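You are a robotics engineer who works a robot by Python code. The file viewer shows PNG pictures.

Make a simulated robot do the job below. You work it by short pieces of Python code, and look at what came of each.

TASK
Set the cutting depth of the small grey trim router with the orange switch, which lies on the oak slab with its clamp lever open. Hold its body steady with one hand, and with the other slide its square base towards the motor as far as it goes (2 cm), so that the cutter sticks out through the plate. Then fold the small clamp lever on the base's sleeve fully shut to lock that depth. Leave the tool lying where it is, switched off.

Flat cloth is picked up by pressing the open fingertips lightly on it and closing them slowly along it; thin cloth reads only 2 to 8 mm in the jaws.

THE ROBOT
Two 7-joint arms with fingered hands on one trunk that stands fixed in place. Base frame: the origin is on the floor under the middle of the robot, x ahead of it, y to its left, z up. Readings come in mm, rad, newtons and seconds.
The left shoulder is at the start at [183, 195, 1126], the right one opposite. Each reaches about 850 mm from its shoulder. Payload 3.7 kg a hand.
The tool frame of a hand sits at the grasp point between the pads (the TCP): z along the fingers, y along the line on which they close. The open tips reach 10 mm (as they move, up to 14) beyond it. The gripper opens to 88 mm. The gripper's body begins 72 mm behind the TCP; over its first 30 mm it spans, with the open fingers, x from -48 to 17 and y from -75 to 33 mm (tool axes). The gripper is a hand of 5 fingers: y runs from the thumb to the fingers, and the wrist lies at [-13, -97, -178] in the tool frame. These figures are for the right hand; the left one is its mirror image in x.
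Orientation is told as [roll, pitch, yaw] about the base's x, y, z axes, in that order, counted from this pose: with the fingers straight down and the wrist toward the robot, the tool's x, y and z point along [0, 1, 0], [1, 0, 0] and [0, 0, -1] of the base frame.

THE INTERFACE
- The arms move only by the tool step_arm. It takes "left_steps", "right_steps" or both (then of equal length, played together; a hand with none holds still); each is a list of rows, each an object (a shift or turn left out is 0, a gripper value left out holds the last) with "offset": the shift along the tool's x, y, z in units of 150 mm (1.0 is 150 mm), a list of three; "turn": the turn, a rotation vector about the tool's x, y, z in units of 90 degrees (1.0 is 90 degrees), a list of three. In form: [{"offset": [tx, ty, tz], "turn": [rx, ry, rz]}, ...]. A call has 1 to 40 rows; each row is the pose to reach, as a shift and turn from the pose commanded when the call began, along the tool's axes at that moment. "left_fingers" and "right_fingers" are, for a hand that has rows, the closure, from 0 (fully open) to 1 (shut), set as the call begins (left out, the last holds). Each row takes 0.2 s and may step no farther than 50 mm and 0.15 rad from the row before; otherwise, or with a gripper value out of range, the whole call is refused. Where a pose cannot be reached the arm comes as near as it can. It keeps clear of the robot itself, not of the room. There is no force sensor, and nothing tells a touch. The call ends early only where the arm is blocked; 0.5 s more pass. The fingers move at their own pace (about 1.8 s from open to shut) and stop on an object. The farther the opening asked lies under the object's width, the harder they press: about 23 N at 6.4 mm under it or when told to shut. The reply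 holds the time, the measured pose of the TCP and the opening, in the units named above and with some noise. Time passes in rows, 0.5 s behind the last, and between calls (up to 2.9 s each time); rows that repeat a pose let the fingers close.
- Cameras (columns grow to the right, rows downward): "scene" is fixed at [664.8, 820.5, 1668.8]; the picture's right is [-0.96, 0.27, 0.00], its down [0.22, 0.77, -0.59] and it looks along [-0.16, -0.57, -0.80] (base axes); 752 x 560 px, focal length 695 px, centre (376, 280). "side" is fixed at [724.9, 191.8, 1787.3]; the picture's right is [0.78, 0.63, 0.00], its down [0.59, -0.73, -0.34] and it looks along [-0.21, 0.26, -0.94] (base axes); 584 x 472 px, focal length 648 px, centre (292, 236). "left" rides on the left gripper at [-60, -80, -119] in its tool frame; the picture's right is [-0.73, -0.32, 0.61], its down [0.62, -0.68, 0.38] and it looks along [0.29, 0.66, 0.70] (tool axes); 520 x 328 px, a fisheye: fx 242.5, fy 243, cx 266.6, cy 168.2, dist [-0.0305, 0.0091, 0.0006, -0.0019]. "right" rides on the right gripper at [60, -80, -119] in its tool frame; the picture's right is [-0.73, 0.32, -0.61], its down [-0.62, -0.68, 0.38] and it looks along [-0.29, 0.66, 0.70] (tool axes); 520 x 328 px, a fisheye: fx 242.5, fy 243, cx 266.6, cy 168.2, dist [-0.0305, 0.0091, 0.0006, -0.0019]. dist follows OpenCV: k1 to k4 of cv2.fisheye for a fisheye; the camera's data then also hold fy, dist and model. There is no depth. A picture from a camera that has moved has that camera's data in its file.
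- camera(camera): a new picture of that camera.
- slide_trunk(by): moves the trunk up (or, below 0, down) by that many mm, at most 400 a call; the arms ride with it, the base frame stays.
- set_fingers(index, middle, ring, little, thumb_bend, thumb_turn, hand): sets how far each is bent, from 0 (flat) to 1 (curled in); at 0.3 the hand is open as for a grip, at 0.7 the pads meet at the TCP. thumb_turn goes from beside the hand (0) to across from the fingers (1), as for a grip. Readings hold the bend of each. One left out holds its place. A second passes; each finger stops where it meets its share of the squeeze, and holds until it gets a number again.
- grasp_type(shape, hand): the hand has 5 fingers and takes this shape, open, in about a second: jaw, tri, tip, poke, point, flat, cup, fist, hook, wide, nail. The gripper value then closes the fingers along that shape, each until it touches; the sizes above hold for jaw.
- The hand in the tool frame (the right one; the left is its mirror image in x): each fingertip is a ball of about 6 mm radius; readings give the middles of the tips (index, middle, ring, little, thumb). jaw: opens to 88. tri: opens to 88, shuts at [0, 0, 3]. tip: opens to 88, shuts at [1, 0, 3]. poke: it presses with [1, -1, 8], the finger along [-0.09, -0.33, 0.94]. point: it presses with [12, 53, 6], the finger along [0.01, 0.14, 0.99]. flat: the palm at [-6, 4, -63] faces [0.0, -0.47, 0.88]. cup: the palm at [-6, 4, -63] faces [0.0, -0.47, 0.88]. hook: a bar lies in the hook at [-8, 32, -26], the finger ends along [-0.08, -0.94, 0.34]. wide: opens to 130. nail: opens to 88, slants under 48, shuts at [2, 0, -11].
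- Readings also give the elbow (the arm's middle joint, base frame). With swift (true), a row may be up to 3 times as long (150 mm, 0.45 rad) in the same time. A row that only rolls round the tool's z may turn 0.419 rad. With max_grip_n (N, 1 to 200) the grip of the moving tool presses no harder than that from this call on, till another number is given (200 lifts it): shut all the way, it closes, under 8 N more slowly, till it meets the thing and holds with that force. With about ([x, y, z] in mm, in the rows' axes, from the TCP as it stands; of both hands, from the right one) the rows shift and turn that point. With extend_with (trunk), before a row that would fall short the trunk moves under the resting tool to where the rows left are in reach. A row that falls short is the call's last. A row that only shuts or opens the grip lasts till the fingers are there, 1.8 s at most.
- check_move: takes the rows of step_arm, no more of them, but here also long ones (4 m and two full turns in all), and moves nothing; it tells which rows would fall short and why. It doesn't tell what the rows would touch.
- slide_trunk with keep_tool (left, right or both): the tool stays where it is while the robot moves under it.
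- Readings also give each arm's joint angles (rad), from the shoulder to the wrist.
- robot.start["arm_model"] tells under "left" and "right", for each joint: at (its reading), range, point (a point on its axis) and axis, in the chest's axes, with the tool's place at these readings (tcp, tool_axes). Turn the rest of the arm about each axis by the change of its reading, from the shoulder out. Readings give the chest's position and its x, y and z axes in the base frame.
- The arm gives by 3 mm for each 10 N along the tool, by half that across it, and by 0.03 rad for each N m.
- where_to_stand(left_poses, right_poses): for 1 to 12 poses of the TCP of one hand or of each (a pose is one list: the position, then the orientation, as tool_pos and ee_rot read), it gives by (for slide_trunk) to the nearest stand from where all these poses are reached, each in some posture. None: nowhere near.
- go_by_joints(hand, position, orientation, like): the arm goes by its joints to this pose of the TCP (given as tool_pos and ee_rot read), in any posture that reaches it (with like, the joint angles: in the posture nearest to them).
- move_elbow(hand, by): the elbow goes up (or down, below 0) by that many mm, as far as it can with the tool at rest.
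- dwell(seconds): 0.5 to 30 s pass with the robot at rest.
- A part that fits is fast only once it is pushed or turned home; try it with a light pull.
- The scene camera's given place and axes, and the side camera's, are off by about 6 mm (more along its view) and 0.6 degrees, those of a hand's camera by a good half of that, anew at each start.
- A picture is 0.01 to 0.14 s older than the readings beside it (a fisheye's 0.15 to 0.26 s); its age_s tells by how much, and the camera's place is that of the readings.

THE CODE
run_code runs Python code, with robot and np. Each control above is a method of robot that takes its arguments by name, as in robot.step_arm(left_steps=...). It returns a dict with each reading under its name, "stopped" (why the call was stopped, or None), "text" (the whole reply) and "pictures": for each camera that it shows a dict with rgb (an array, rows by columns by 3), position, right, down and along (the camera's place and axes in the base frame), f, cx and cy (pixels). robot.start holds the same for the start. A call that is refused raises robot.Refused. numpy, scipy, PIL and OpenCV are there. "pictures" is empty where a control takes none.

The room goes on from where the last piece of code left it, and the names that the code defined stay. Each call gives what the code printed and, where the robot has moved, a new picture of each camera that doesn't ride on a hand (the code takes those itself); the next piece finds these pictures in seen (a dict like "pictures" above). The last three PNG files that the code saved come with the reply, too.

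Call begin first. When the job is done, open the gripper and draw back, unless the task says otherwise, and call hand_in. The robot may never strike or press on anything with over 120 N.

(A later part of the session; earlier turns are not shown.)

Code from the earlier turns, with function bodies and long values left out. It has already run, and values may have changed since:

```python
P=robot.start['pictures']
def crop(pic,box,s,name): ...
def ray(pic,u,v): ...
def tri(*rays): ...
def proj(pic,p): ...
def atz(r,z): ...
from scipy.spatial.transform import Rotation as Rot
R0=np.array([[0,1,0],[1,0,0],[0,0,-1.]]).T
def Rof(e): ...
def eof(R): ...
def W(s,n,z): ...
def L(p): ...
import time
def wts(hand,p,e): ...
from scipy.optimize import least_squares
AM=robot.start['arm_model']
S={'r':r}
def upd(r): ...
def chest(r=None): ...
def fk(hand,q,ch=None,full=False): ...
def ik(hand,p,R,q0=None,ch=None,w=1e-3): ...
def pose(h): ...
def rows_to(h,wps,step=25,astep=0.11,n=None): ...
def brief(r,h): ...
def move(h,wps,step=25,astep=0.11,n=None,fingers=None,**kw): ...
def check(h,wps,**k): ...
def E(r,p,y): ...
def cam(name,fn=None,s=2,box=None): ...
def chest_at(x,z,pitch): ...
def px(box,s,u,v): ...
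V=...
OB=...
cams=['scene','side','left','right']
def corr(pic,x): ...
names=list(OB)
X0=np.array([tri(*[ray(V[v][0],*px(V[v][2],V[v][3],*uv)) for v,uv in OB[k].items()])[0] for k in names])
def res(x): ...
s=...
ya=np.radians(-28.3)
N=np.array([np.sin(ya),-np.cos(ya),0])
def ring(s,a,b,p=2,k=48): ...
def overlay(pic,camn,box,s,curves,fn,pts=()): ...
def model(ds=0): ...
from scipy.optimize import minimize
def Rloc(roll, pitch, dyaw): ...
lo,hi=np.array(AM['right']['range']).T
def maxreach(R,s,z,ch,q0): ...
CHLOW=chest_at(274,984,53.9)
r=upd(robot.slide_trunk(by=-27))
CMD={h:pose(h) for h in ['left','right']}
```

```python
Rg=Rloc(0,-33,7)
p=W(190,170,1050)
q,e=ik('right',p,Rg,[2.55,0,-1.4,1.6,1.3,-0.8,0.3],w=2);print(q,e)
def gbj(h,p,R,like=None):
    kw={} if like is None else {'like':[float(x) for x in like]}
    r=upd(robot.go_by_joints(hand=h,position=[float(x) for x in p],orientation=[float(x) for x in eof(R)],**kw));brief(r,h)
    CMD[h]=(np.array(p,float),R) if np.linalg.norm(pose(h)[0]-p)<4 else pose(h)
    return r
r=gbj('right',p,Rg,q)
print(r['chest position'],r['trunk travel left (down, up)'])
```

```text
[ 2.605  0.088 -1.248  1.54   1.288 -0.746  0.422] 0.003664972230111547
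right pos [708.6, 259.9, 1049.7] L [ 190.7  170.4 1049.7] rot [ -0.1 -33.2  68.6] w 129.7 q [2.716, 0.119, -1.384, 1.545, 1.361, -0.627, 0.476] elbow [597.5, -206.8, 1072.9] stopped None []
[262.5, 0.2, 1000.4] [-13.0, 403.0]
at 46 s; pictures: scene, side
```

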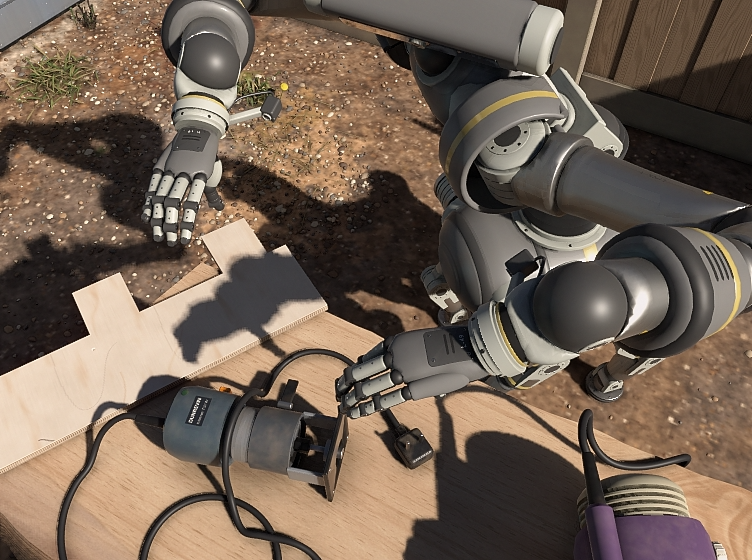

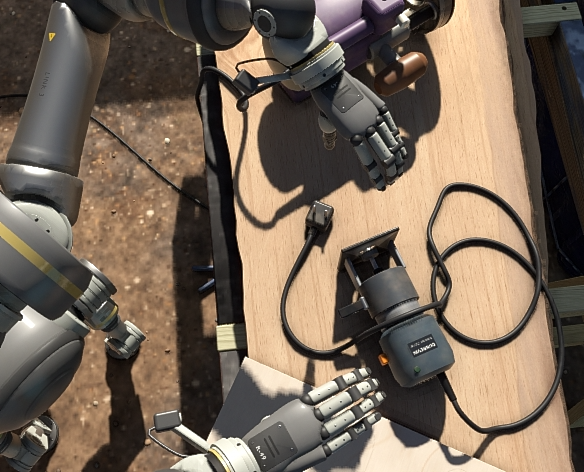

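```python
def tips(p,R,T): return np.array([L(p+R@np.array(t)) for t in T]).round(0)
def hdist(l,a=41,b=43.5,pw=3.2):
    t=np.linspace(0,2*np.pi,720);x=a*np.sign(np.cos(t))*abs(np.cos(t))**(2/pw);y=884+b*np.sign(np.sin(t))*abs(np.sin(t))**(2/pw)
    d=np.hypot(x-l[1],y-l[2]).min();ins=abs(l[1]/a)**pw+abs((l[2]-884)/b)**pw<1
    return round(-d if ins else d,1)
for pitch,n,z in [(-33,16,893),(-33,14,893),(-36,12,893),(-36,9,893),(-40,6,893),(-40,3,893)]:
    Rg=Rloc(0,pitch,7);p=W(179,n,z)
    print('---',pitch,n,z)
    check('right',[(p+[0,0,90]+25*N,Rg),(p,Rg)])
    for t in [(-9,70,-10.5),(-9,65,0),(-9,57,2),(-9,50,3),(0,-70,-12),(0,-50,1),(0,-40,3)]:
        l=L(p+Rg@np.array(t));print(t,l.round(0),hdist(l))
```

```text
--- -33 16 893
right hand would fall short: row 10 (row 10: the arm would meet the robot's body; short by 16.0 mm and 0.0 rad; no clear posture reaches the last pose from here; it does with the tool turned by [0.244, -0.087, 0.0] rad about the base axes; with extend_with the robot looks for a place from which the rows are in reach)
right fingertips at the last pose, as now bent (base frame): [[786.0, 452.0, 941.0], [799.0, 448.0, 941.0], [812.0, 441.0, 943.0], [820.0, 422.0, 954.0], [747.0, 339.0, 865.0]]
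(-9, 70, -10.5) [181. -38. 940.] 19.5
(-9, 65, 0) [181. -39. 928.] 11.0
(-9, 57, 2) [182. -34. 922.] 2.8
(-9, 50, 3) [183. -28. 918.] -4.2
(0, -70, -12) [187.  81. 865.] 40.4
(0, -50, 1) [184.  57. 865.] 16.9
(0, -40, 3) [183.  48. 869.] 7.1
--- -33 14 893
right hand would fall short: row 10 (row 10: the arm would meet the robot's body; short by 23.0 mm and 0.0 rad; no clear posture reaches the last pose from here; it does with the tool turned by [0.122, -0.209, -0.105] rad about the base axes; with extend_with the robot looks for a place from which the rows are in reach)
right fingertips at the last pose, as now bent (base frame): [[787.0, 454.0, 941.0], [800.0, 450.0, 941.0], [813.0, 443.0, 943.0], [821.0, 424.0, 954.0], [748.0, 341.0, 865.0]]
(-9, 70, -10.5) [181. -40. 940.] 20.5
(-9, 65, 0) [181. -41. 928.] 12.4
(-9, 57, 2) [182. -36. 922.] 4.2
(-9, 50, 3) [183. -30. 918.] -2.8
(0, -70, -12) [187.  79. 865.] 38.4
(0, -50, 1) [184.  55. 865.] 14.9
(0, -40, 3) [183.  46. 869.] 5.1
--- -36 12 893
right hand would fall short: row 10 (row 10: the arm would meet the robot's body; short by 15.0 mm and 0.0 rad; no clear posture reaches the last pose from here; it does with the tool turned by [0.122, -0.209, -0.105] rad about the base axes; with extend_with the robot looks for a place from which the rows are in reach)
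right fingertips at the last pose, as now bent (base frame): [[787.0, 453.0, 944.0], [800.0, 449.0, 944.0], [813.0, 442.0, 946.0], [821.0, 422.0, 956.0], [750.0, 344.0, 862.0]]
(-9, 70, -10.5) [182. -39. 943.] 22.6
(-9, 65, 0) [182. -41. 931.] 14.5
(-9, 57, 2) [182. -36. 925.] 6.3
(-9, 50, 3) [183. -31. 920.] -0.7
(0, -70, -12) [187.  75. 862.] 35.3
(0, -50, 1) [184.  52. 863.] 11.7
(0, -40, 3) [183.  42. 867.] 2.0
--- -36 9 893
right hand would fall short: row 11 (row 11: the arm would meet the robot's body; short by 23.0 mm and 0.0 rad; no clear posture reaches the last pose from here; it does with the tool turned by [0.122, -0.209, -0.105] rad about the base axes; with extend_with the robot looks for a place from which the rows are in reach)
right fingertips at the last pose, as now bent (base frame): [[788.0, 455.0, 944.0], [802.0, 452.0, 944.0], [814.0, 445.0, 946.0], [822.0, 425.0, 956.0], [751.0, 347.0, 862.0]]
(-9, 70, -10.5) [182. -42. 943.] 24.2
(-9, 65, 0) [182. -44. 931.] 16.6
(-9, 57, 2) [182. -39. 925.] 8.4
(-9, 50, 3) [183. -34. 920.] 1.4
(0, -70, -12) [187.  72. 862.] 32.3
(0, -50, 1) [184.  49. 863.] 8.7
(0, -40, 3) [183.  39. 867.] -1.0
--- -40 6 893
right hand would fall short: row 11 (row 11: the arm would meet the robot's body; short by 18.0 mm and 0.0 rad; no clear posture reaches the last pose from here; it does with the tool turned by [0.122, -0.192, -0.122] rad about the base axes; with extend_with the robot looks for a place from which the rows are in reach)
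right fingertips at the last pose, as now bent (base frame): [[788.0, 455.0, 947.0], [802.0, 451.0, 947.0], [814.0, 444.0, 949.0], [822.0, 423.0, 958.0], [753.0, 352.0, 857.0]]
(-9, 70, -10.5) [182. -42. 946.] 26.8
(-9, 65, 0) [182. -45. 935.] 19.3
(-9, 57, 2) [182. -40. 928.] 11.2
(-9, 50, 3) [183. -35. 923.] 4.1
(0, -70, -12) [186.  67. 857.] 27.8
(0, -50, 1) [184.  43. 860.] 4.2
(0, -40, 3) [182.  34. 865.] -5.5
--- -40 3 893
right hand would fall short: row 10, 11 (row 10: the arm would meet the robot's body; short by 4.0 mm and 0.0 rad; no clear posture reaches the last pose from here; it does with the tool turned by [0.122, -0.192, -0.122] rad about the base axes; with extend_with the robot looks for a place from which the rows are in reach)
right fingertips at the last pose, as now bent (base frame): [[790.0, 457.0, 947.0], [803.0, 454.0, 947.0], [816.0, 447.0, 949.0], [824.0, 426.0, 958.0], [755.0, 354.0, 857.0]]
(-9, 70, -10.5) [182. -45. 946.] 28.4
(-9, 65, 0) [182. -48. 935.] 21.4
(-9, 57, 2) [182. -43. 928.] 13.3
(-9, 50, 3) [183. -38. 923.] 6.3
(0, -70, -12) [186.  64. 857.] 24.8
(0, -50, 1) [184.  40. 860.] 1.3
(0, -40, 3) [182.  31. 865.] -8.4
at 46 s; pictures: scene, side
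```

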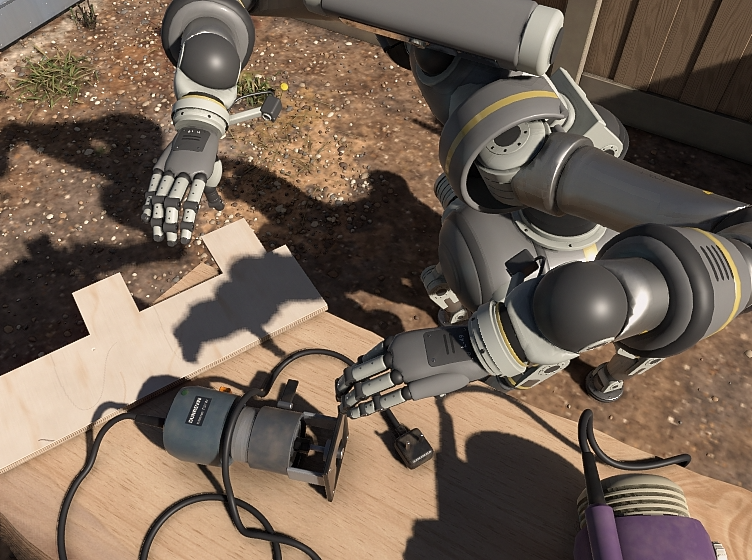

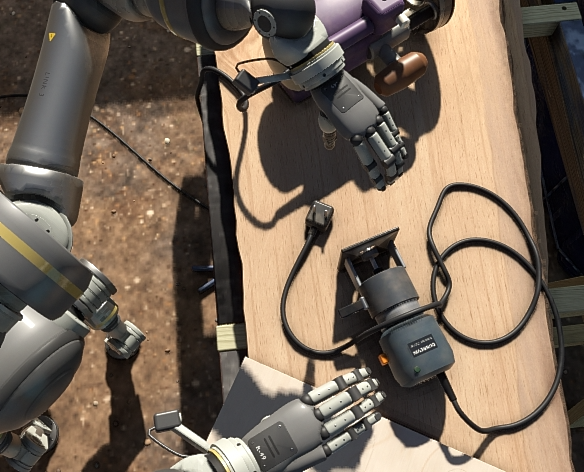

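```python
def ok(h,wps):
    rows,_=rows_to(h,wps,step=45,astep=0.14);t=robot.check_move(**{h+'_steps':rows})['text'];return t.startswith('every row'),t
def minn(R,s,z):
    a,b=-15,60
    if not ok('right',[(W(s,b+25,z+90),R),(W(s,b,z),R)])[0]: return None
    while b-a>1.5:
        m=(a+b)/2
        if ok('right',[(W(s,m+25,z+90),R),(W(s,m,z),R)])[0]: b=m
        else: a=m
    return round(b,1)
t=time.time()
for dyaw in [-5,0,7,14]:
    print(dyaw,[(pitch,minn(Rloc(0,pitch,dyaw),181,893)) for pitch in [-30,-36,-42,-48]],round(time.time()-t))
for pitch in [-33,-40,-46]:
    print(pitch,[(n,wts('right',W(181,n,893),eof(Rloc(0,pitch,3)))) for n in [0,5,10,15,20,25]])
```

```text
-5 [(-30, 22.5), (-36, 14.3), (-42, 8.4), (-48, 1.4)] 6
0 [(-30, 21.3), (-36, 13.1), (-42, 6.1), (-48, 0.2)] 13
7 [(-30, 24.8), (-36, 15.5), (-42, 8.4), (-48, 2.6)] 20
14 [(-30, 33.0), (-36, 22.5), (-42, 14.3), (-48, 9.6)] 27
-33 [(0, None), (5, None), (10, None), (15, None), (20, 0.0), (25, 0.0)]
-40 [(0, None), (5, None), (10, 0.0), (15, 0.0), (20, 0.0), (25, 0.0)]
-46 [(0, None), (5, 0.0), (10, 0.0), (15, 0.0), (20, 0.0), (25, 0.0)]
at 46 s; pictures: scene, side
```

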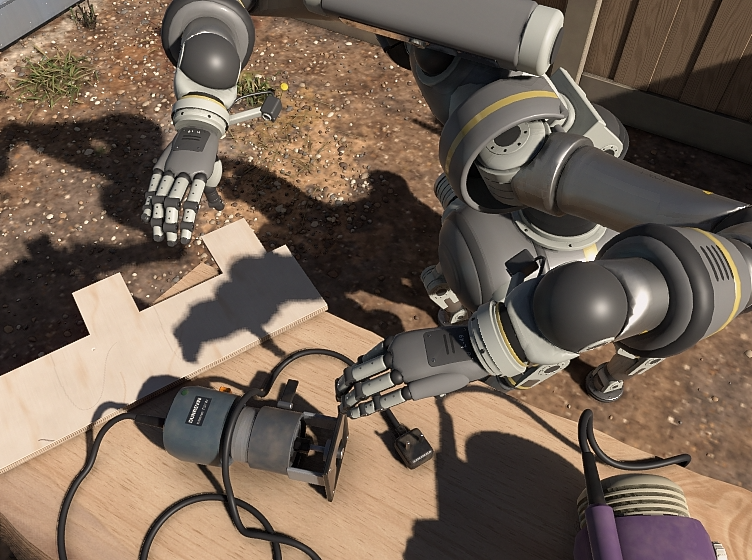

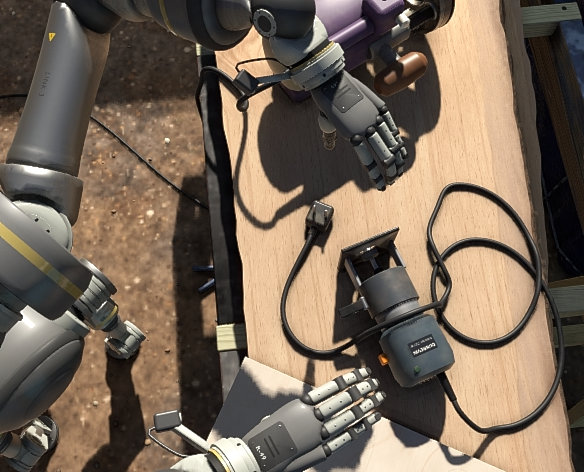

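```python
Rg=Rloc(0,-34,3);pg=W(181,18,889)
print(ok('right',[(pg+[0,0,75]+14*N,Rg),(pg,Rg)]))
r=move('right',[(pg+[0,0,75]+14*N,Rg)],step=20)
def ftips(h):
    p,R=pose(h);return [p+R@np.array(t) for t in S['r'][h+'_fingertips']]
print(np.array([L(t) for t in ftips('right')]).round(0))
def views(curves=(),hand='right',ds=0):
    pts=ftips('right')+ftips('left')
    sc=cam('scene');sd=cam('side');hc=cam(hand)
    overlay(sc,'scene',(110,300,410,530),4,curves,'a.png',pts)
    overlay(sd,'side',(260,170,500,440),4,curves,'b.png',pts)
    overlay(hc,hand,(0,0,520,328),3,curves,'c.png',pts)
    return sc,sd,hc
vv=views(model())
```

```text
(True, 'every row is in reach\nright fingertips at the last pose, as now bent (base frame): [[790.0, 447.0, 938.0], [803.0, 442.0, 938.0], [815.0, 435.0, 940.0], [822.0, 415.0, 951.0], [744.0, 339.0, 860.0]]')
right pos [766.7, 385.7, 964.5] L [182.2  32.1 964.5] rot [  0.2 -34.1  64.7] w 129.7 q [2.573, -0.312, -1.461, 0.951, 1.319, -0.471, 0.309] elbow [582.5, -64.1, 1017.3] stopped None ["right joints allow a turn about the tool's z of: [0.0, 0.0]"]
 err [ 1.  -0.6  0.5] [0.2 0.1 0.2]
[[ 175.  -19. 1013.]
 [ 188.  -21. 1013.]
 [ 203.  -19. 1015.]
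 [ 219.   -5. 1026.]
 [ 185.   98.  936.]]
at 48 s; pictures: scene, side, a.png, b.png, c.png
```

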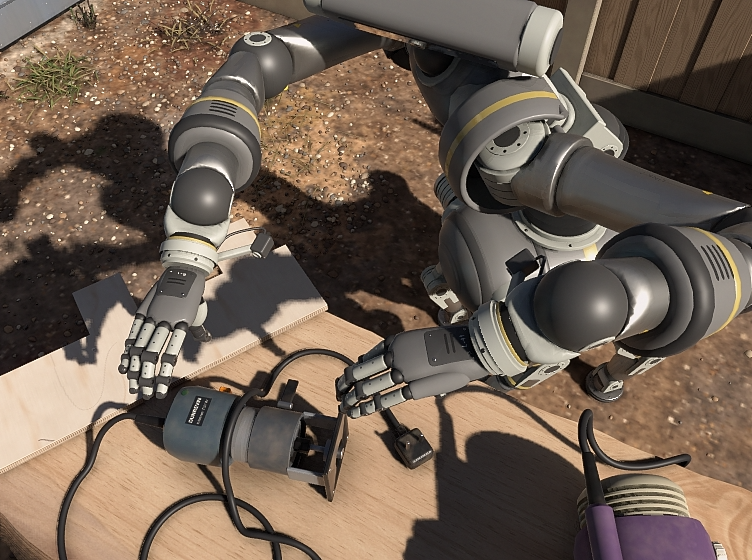

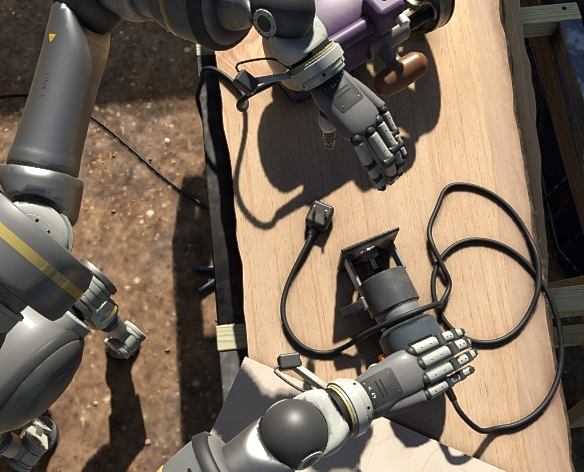

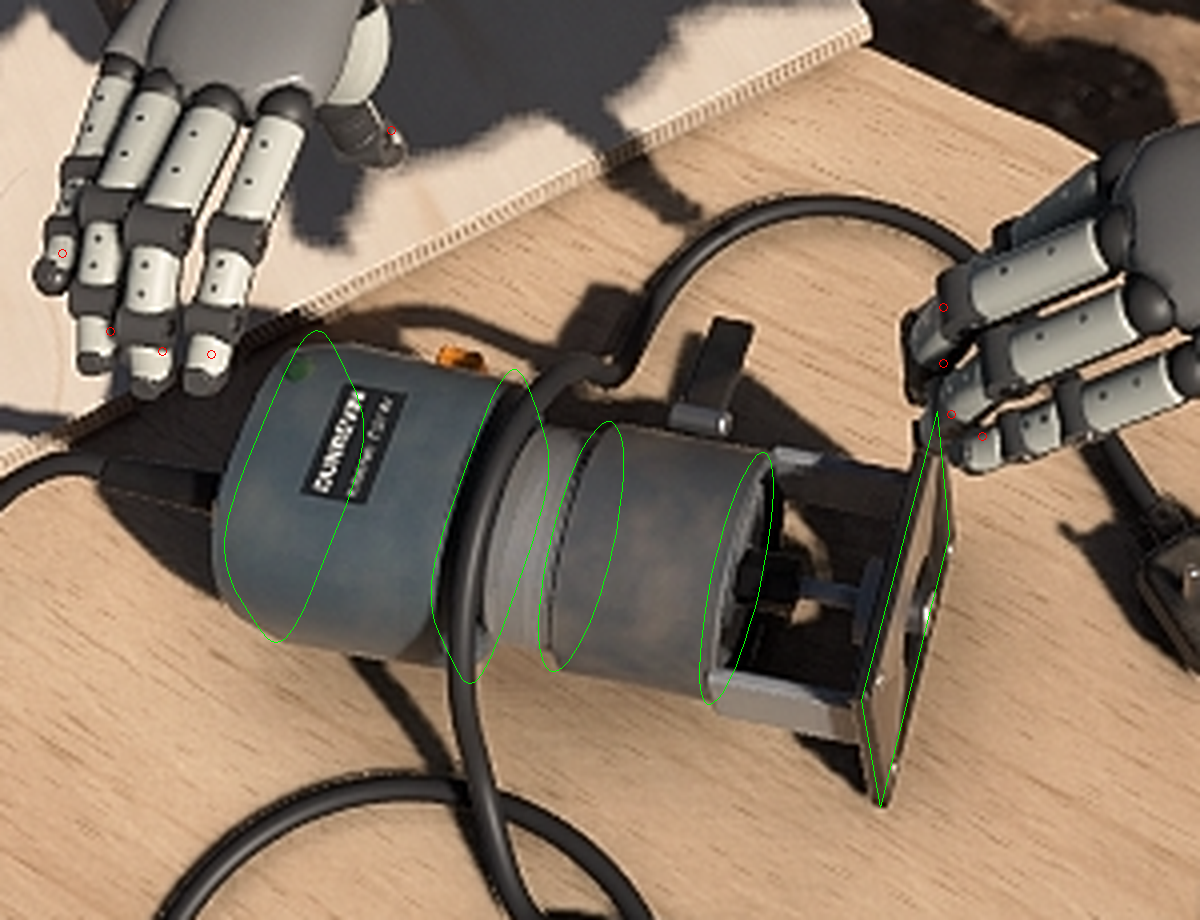

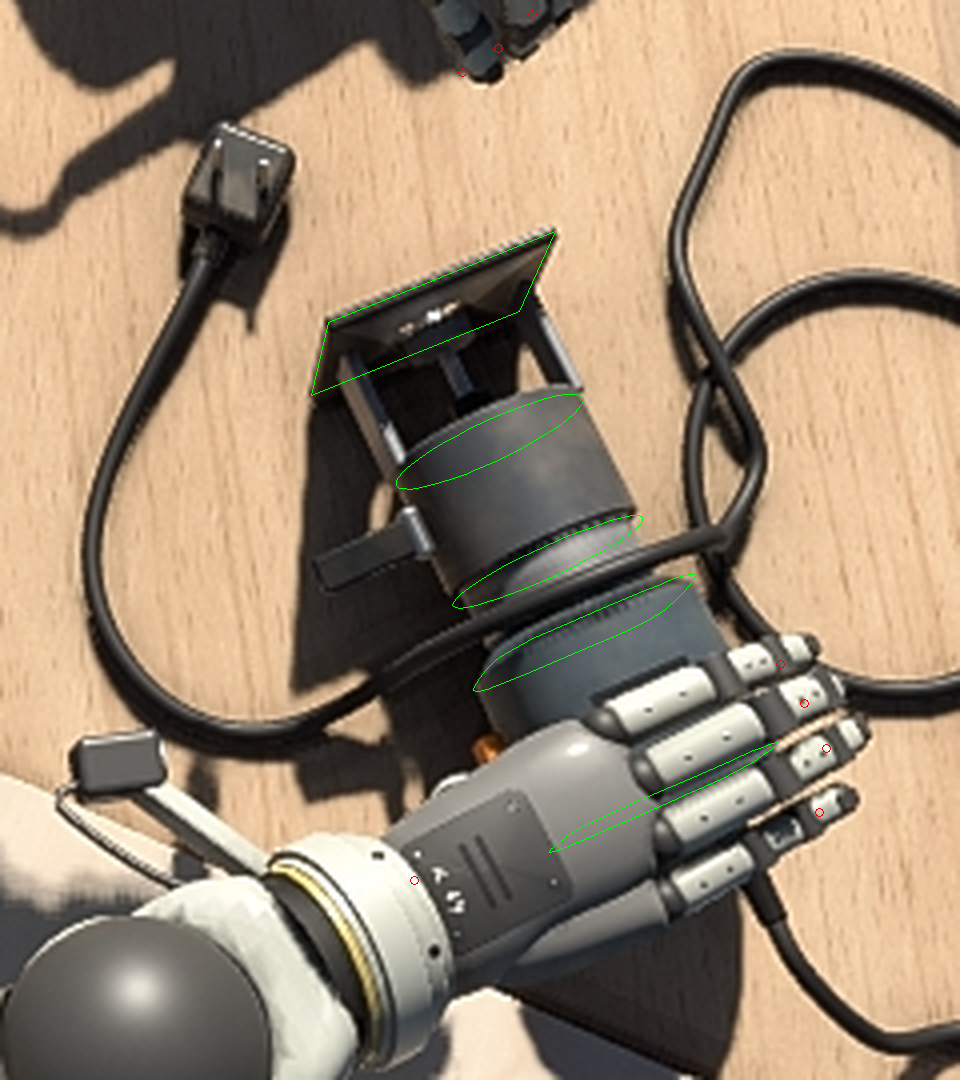

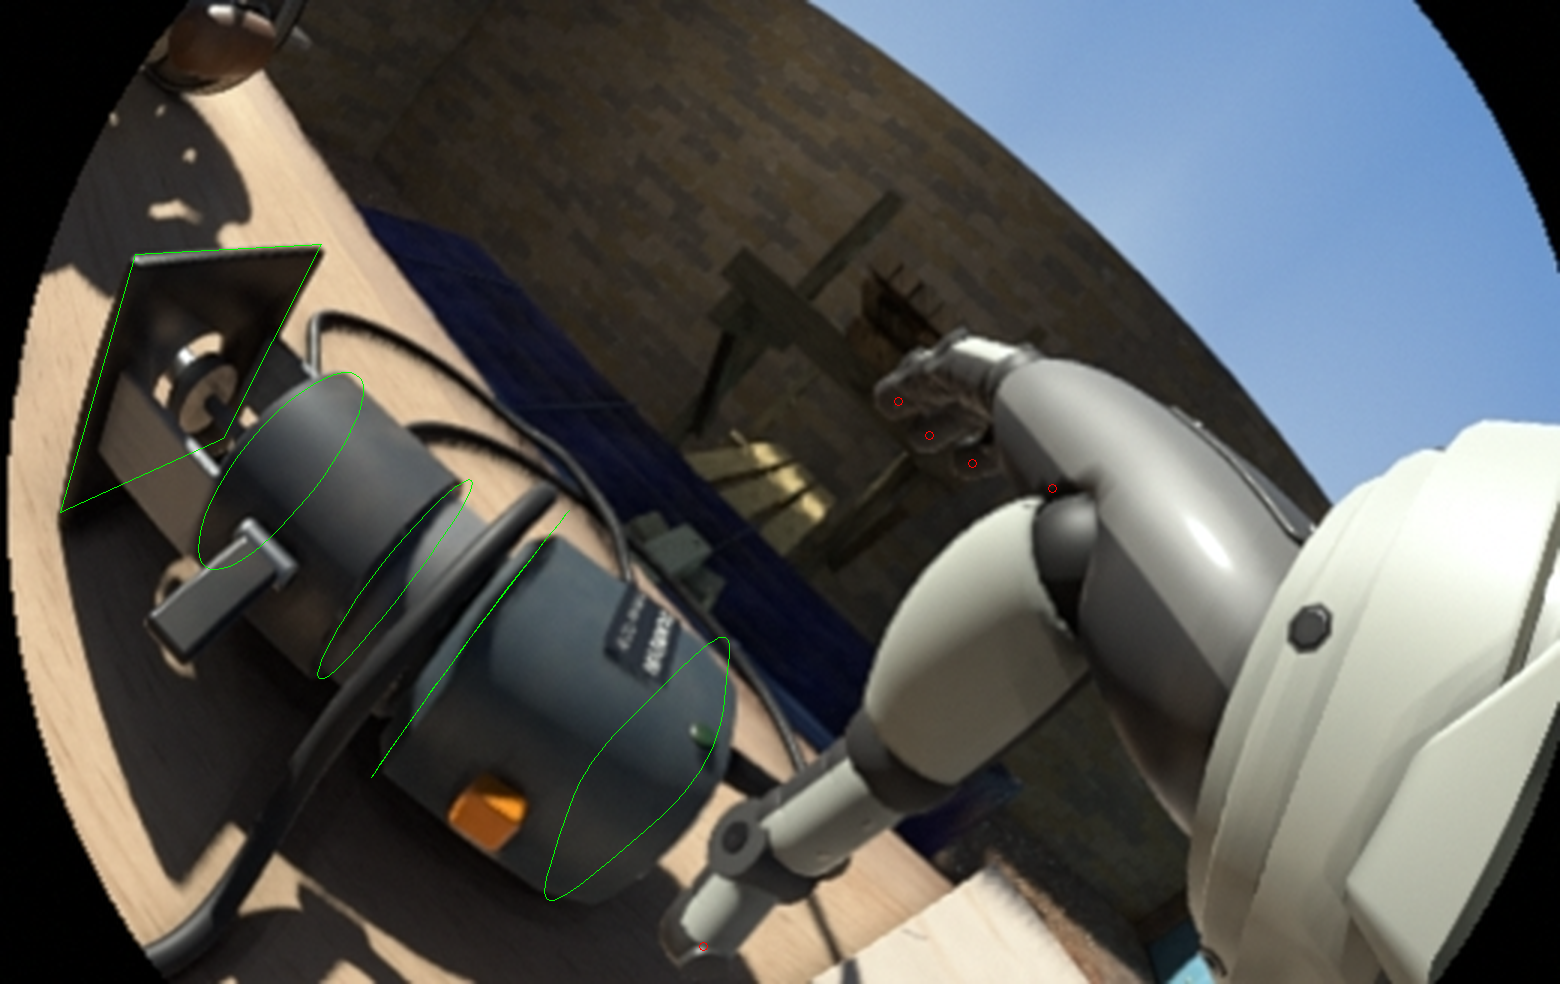

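```python
V['r2']=(vv[2],'right',(0,0),3);V['sc2']=(vv[0],'scene',(110,300),4);V['sd2']=(vv[1],'side',(260,170),4)
for k,uv in {'led':(702,735),'switch':(487,815),'levertip':(165,638),'hingeFront':(249,528),'plateTN':(135,259),'plateTF':(322,247),'plateBN':(62,516),'labelA':(658,693),'labelD':(604,648)}.items(): OB[k]['r2']=uv
fr=ftips('right');fl=ftips('left')
KN=[('sc2',fr[0],(206,373)),('sc2',fr[1],(151,376)),('sc2',fr[2],(97,354)),('sc2',fr[3],(51,275)),('sc2',fr[4],(388,147)),
('sc2',fl[1],(926,378)),('sc2',fl[2],(940,430)),('sc2',fl[3],(975,452)),
('sd2',fr[0],(802,653)),('sd2',fr[1],(829,692)),('sd2',fr[2],(852,737)),('sd2',fr[3],(841,803)),('sd2',fl[0],(484,62)),
('r2',fr[0],(897,397)),('r2',fr[1],(925,430)),('r2',fr[4],(692,938))]
def res2(x):
    o=list(res(x));C=x[:24].reshape(4,6)
    for v,p,uv in KN:
        o+=list((proj(corr(V[v][0],C[cams.index(V[v][1])]),p)-px(V[v][2],V[v][3],*uv))/(2.0 if v!='r2' else 3))
    return np.array(o)
s2=least_squares(res2,s.x,loss='soft_l1',x_scale=np.r_[np.tile([1,1,1,.002,.002,.002],4),np.ones(X0.size)])
CC=dict(zip(cams,s2.x[:24].reshape(4,6)));print(CC,np.sqrt(np.mean(s2.fun[24:]**2)),s2.fun[-32:].round(1))
XX=dict(zip(names,s2.x[24:].reshape(-1,3)))
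for k in names: print(k,XX[k].round(1),L(XX[k]).round(1))
```

```text
{'scene': array([ 5.934, -0.052, 13.322, -0.004, -0.003,  0.013]), 'side': array([-2.767,  1.398,  2.836, -0.   ,  0.001, -0.   ]), 'left': array([ 0.878, -1.233,  2.393, -0.002, -0.   , -0.   ]), 'right': array([ 0.076, -1.692, -7.146, -0.016, -0.001, -0.013])} 0.7413957119849909 [-0.5  0.1  0.2 -0.7  0.4 -0.4  0.  -0.3 -0.4 -0.2  1.4  0.1  0.7  0.2
  0.2  0.1 -0.3  0.  -0.6  0.1 -0.8 -0.  -0.2 -0.2 -0.8 -0.1  0.1  0.7
  0.3  0.8  1.1 -0.6]
led [774.5 388.  923.4] [188.   26.3 923.4]
switch [732.4 378.2 884. ] [155.6  54.9 884. ]
levertip [648.1 391.2 890.2] [ 75.2  83.5 890.2]
hingeFront [659.1 427.5 896.7] [ 67.6  46.3 896.7]
plateTN [599.1 455.9 927.2] [  1.3  49.7 927.2]
plateTF [641.1 533.1 926. ] [  1.7 -38.2 926. ]
plateBN [599.3 456.4 838.9] [  1.2  49.2 838.9]
plateBF [640.2 532.9 838.6] [  1.  -37.6 838.6]
labelA [762.  397.5 925. ] [172.4  23.9 925. ]
labelB [779.3 428.9 925.1] [172.8 -11.9 925.1]
labelC [762.2 437.3 926.2] [153.7 -11.3 926.2]
labelD [745.8 406.4 925.5] [154.   23.8 925.5]
at 48 s; pictures: none, as the robot has not moved
```

```python
c0=np.array([620.1,495.0,0])
for k in names: print(k,L(XX[k]).round(1))
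pg=W(181,13,888)
print(ok('right',[(pg,Rg)]))
r=move('right',[(pg,Rg)],step=10)
print(np.array([L(t) for t in ftips('right')]).round(0))
vv=views()
```

```text
led [186.7  21.  923.4]
switch [154.3  49.6 884. ]
levertip [ 73.9  78.1 890.2]
hingeFront [ 66.3  41.  896.7]
plateTN [  0.1  44.4 927.2]
plateTF [  0.4 -43.5 926. ]
plateBN [ -0.   43.8 838.9]
plateBF [ -0.3 -42.9 838.6]
labelA [171.1  18.6 925. ]
labelB [171.5 -17.3 925.1]
labelC [152.5 -16.6 926.2]
labelD [152.7  18.4 925.5]
(True, 'every row is in reach\nright fingertips at the last pose, as now bent (base frame): [[791.0, 446.0, 937.0], [804.0, 442.0, 937.0], [816.0, 434.0, 939.0], [823.0, 414.0, 950.0], [745.0, 338.0, 859.0]]')
right pos [772.3, 399.3, 887.9] L [179.4  12.1 887.9] rot [  0.2 -34.1  64.7] w 129.7 q [2.44, -0.361, -1.536, 0.869, 1.262, -0.36, 0.281] elbow [577.8, -46.6, 977.6] stopped None ["right joints allow a turn about the tool's z of: [0.0, 0.0]"]
 err [-1.   1.6 -0.1] [0.2 0.1 0.2]
[[172. -39. 937.]
 [185. -41. 936.]
 [200. -39. 939.]
 [216. -25. 950.]
 [183.  78. 859.]]
at 50 s; pictures: scene, side, a.png, b.png, c.png
```

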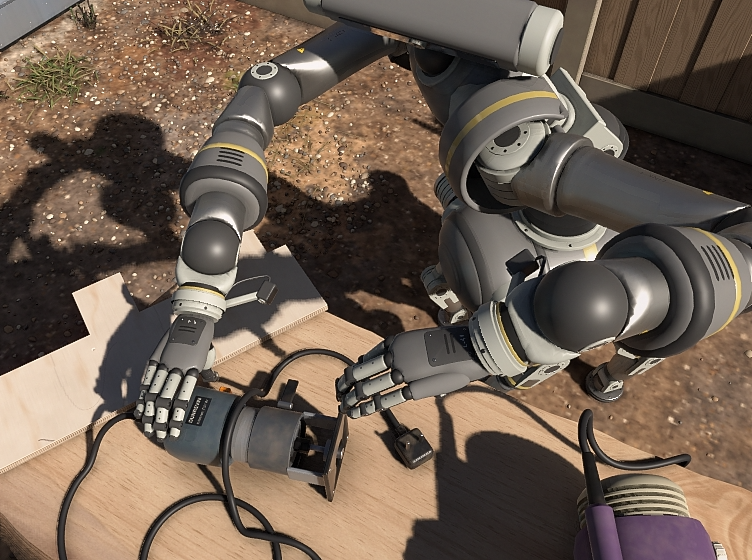

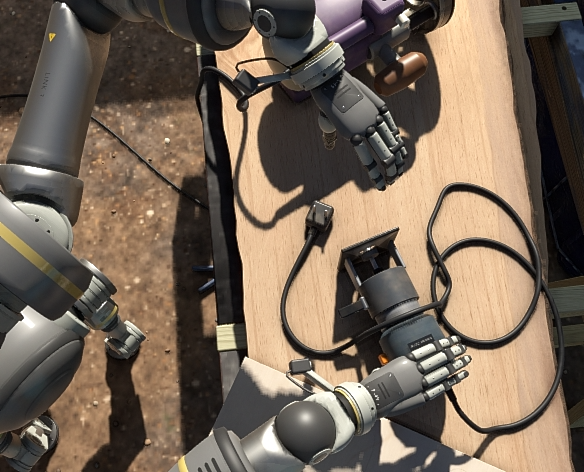

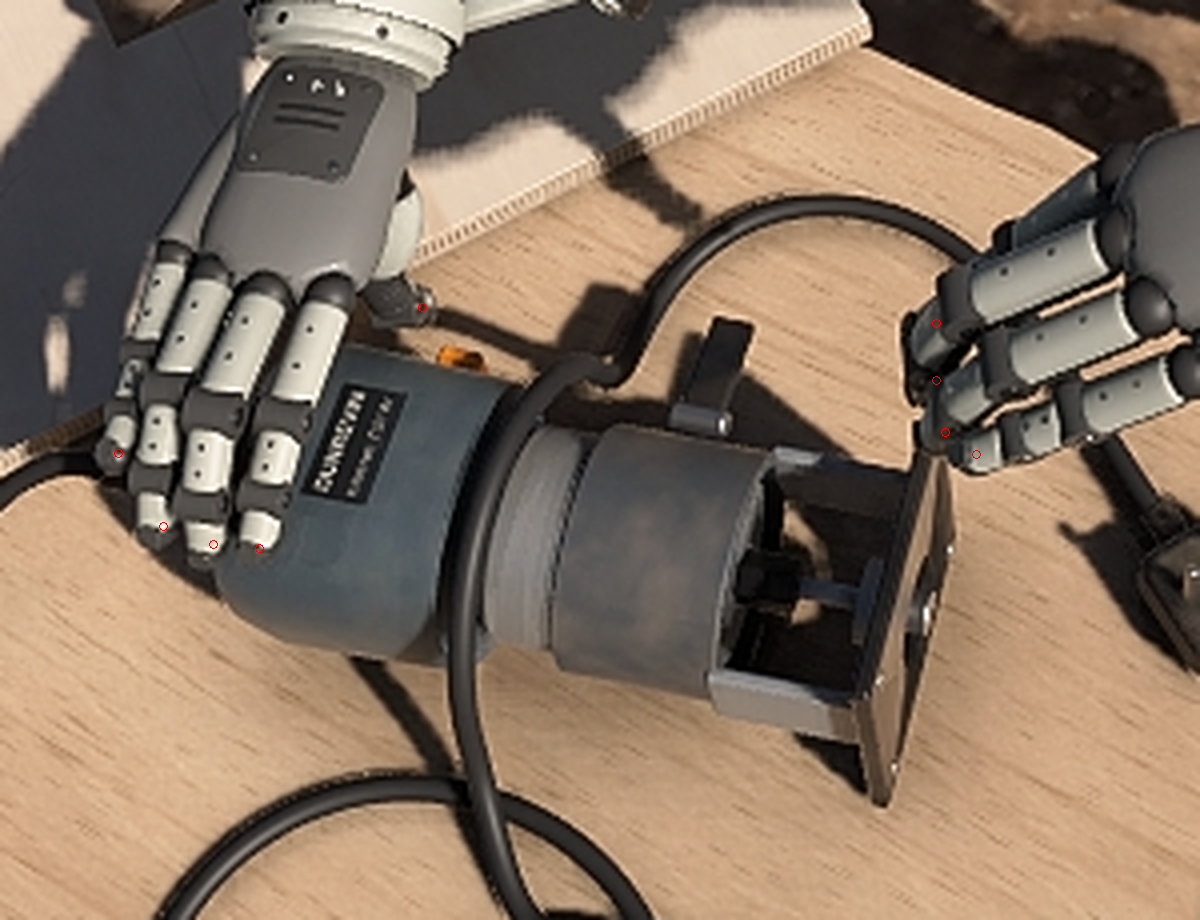

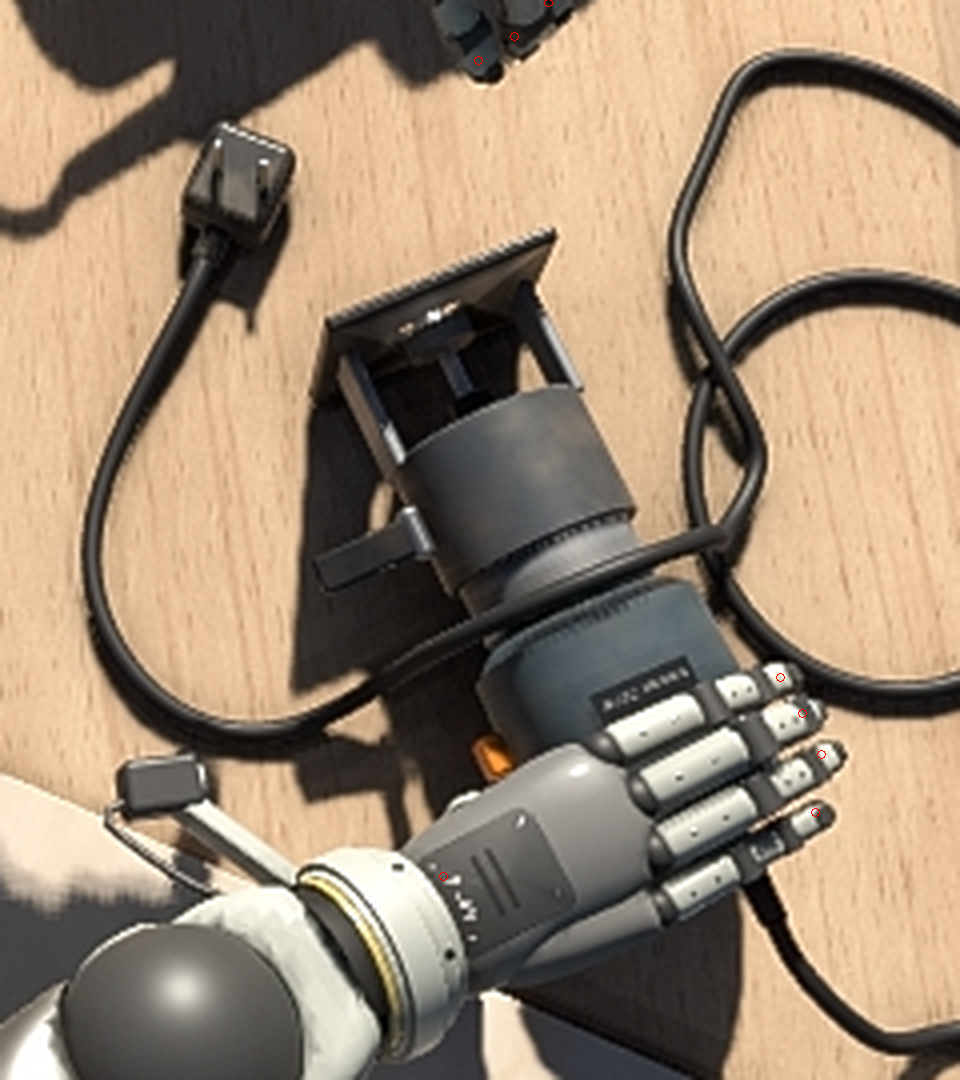

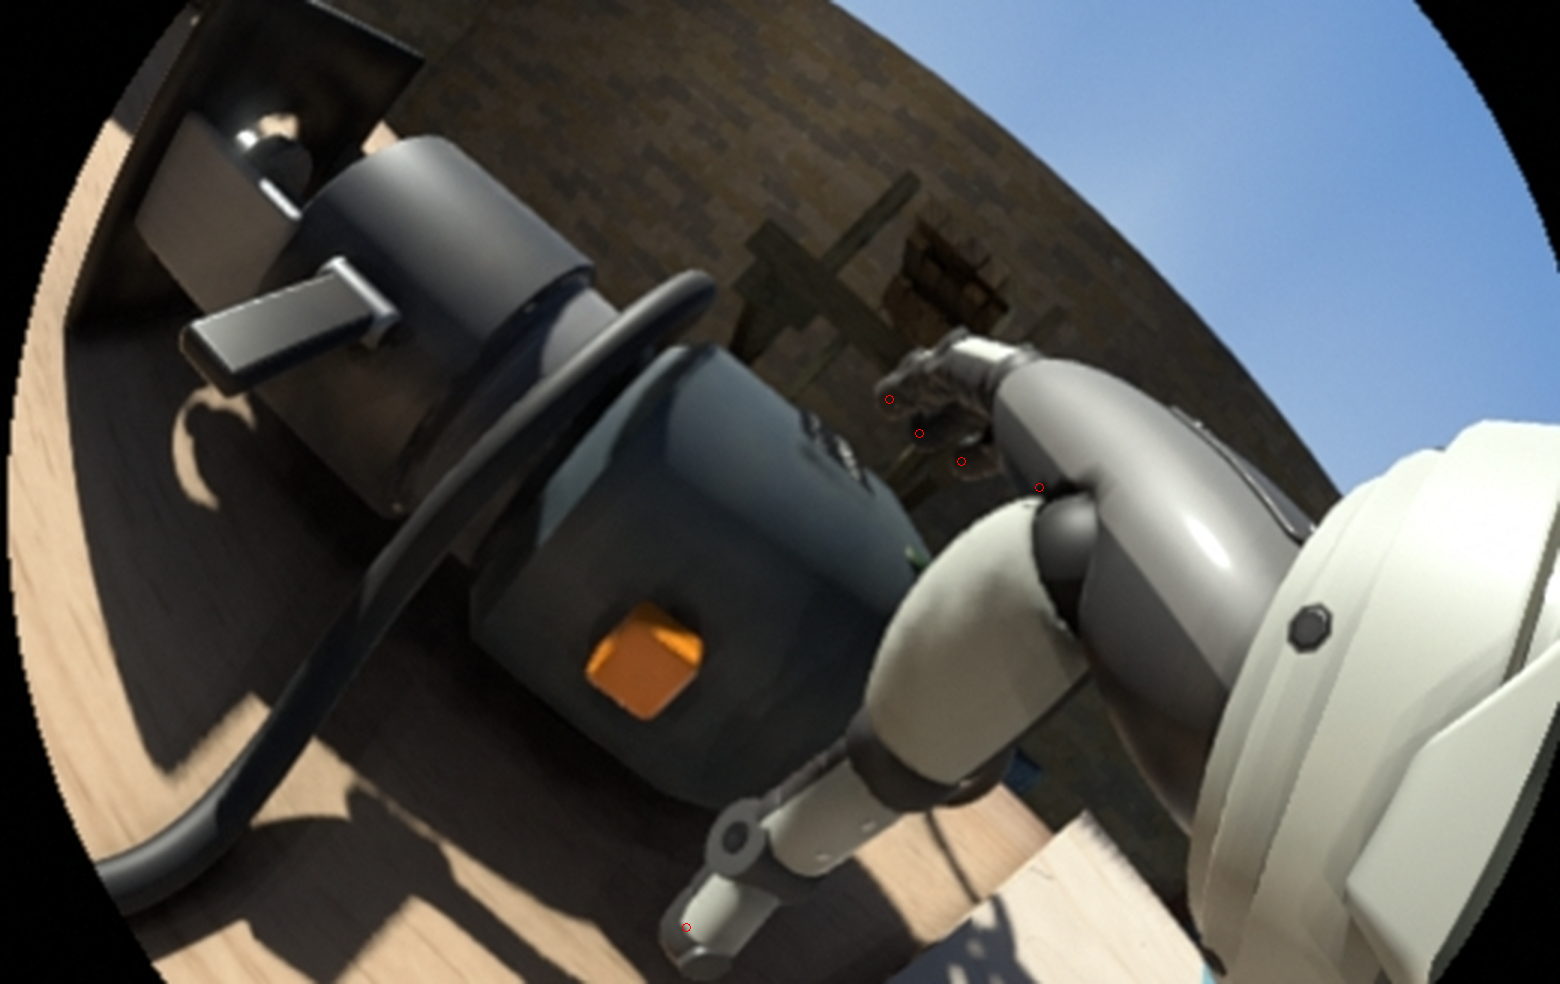

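```python
def hold(h,k,fingers=None,**kw):
    a={h+'_steps':[{'offset':[0,0,0]}]*k}
    if fingers is not None:a[h+'_fingers']=fingers
    r=upd(robot.step_arm(**a,**kw));brief(r,h);print(r[h+'_bend']);print(np.array([L(t) for t in ftips(h)]).round(0));return r
r=hold('right',6,0.15,max_grip_n=8)
r=hold('right',10,0.5,max_grip_n=8)
vv=views()
```

```text
right pos [772.5, 399.0, 888.3] L [179.7  12.3 888.3] rot [  0.2 -34.1  64.7] w 109.9 q [2.44, -0.361, -1.536, 0.871, 1.262, -0.36, 0.283] elbow [576.2, -50.5, 973.8] stopped None ["right joints allow a turn about the tool's z of: [0.0, 0.0]"]
[0.22, 0.22, 0.2, 0.14, 0.0, 1.0]
[[172. -35. 927.]
 [186. -37. 925.]
 [200. -36. 928.]
 [214. -24. 939.]
 [183.  66. 858.]]
right pos [773.0, 397.3, 887.3] L [180.9  13.5 887.3] rot [  0.4 -34.   64.7] w 88.4 q [2.442, -0.36, -1.536, 0.871, 1.264, -0.363, 0.281] elbow [579.6, -51.8, 977.1] stopped None ["right joints allow a turn about the tool's z of: [0.0, 0.0]"]
[0.27, 0.27, 0.3, 0.29, 0.36, 0.98]
[[173. -31. 920.]
 [189. -32. 918.]
 [201. -30. 915.]
 [215. -20. 928.]
 [182.  46. 862.]]
at 56 s; pictures: scene, side, a.png, b.png, c.png
```

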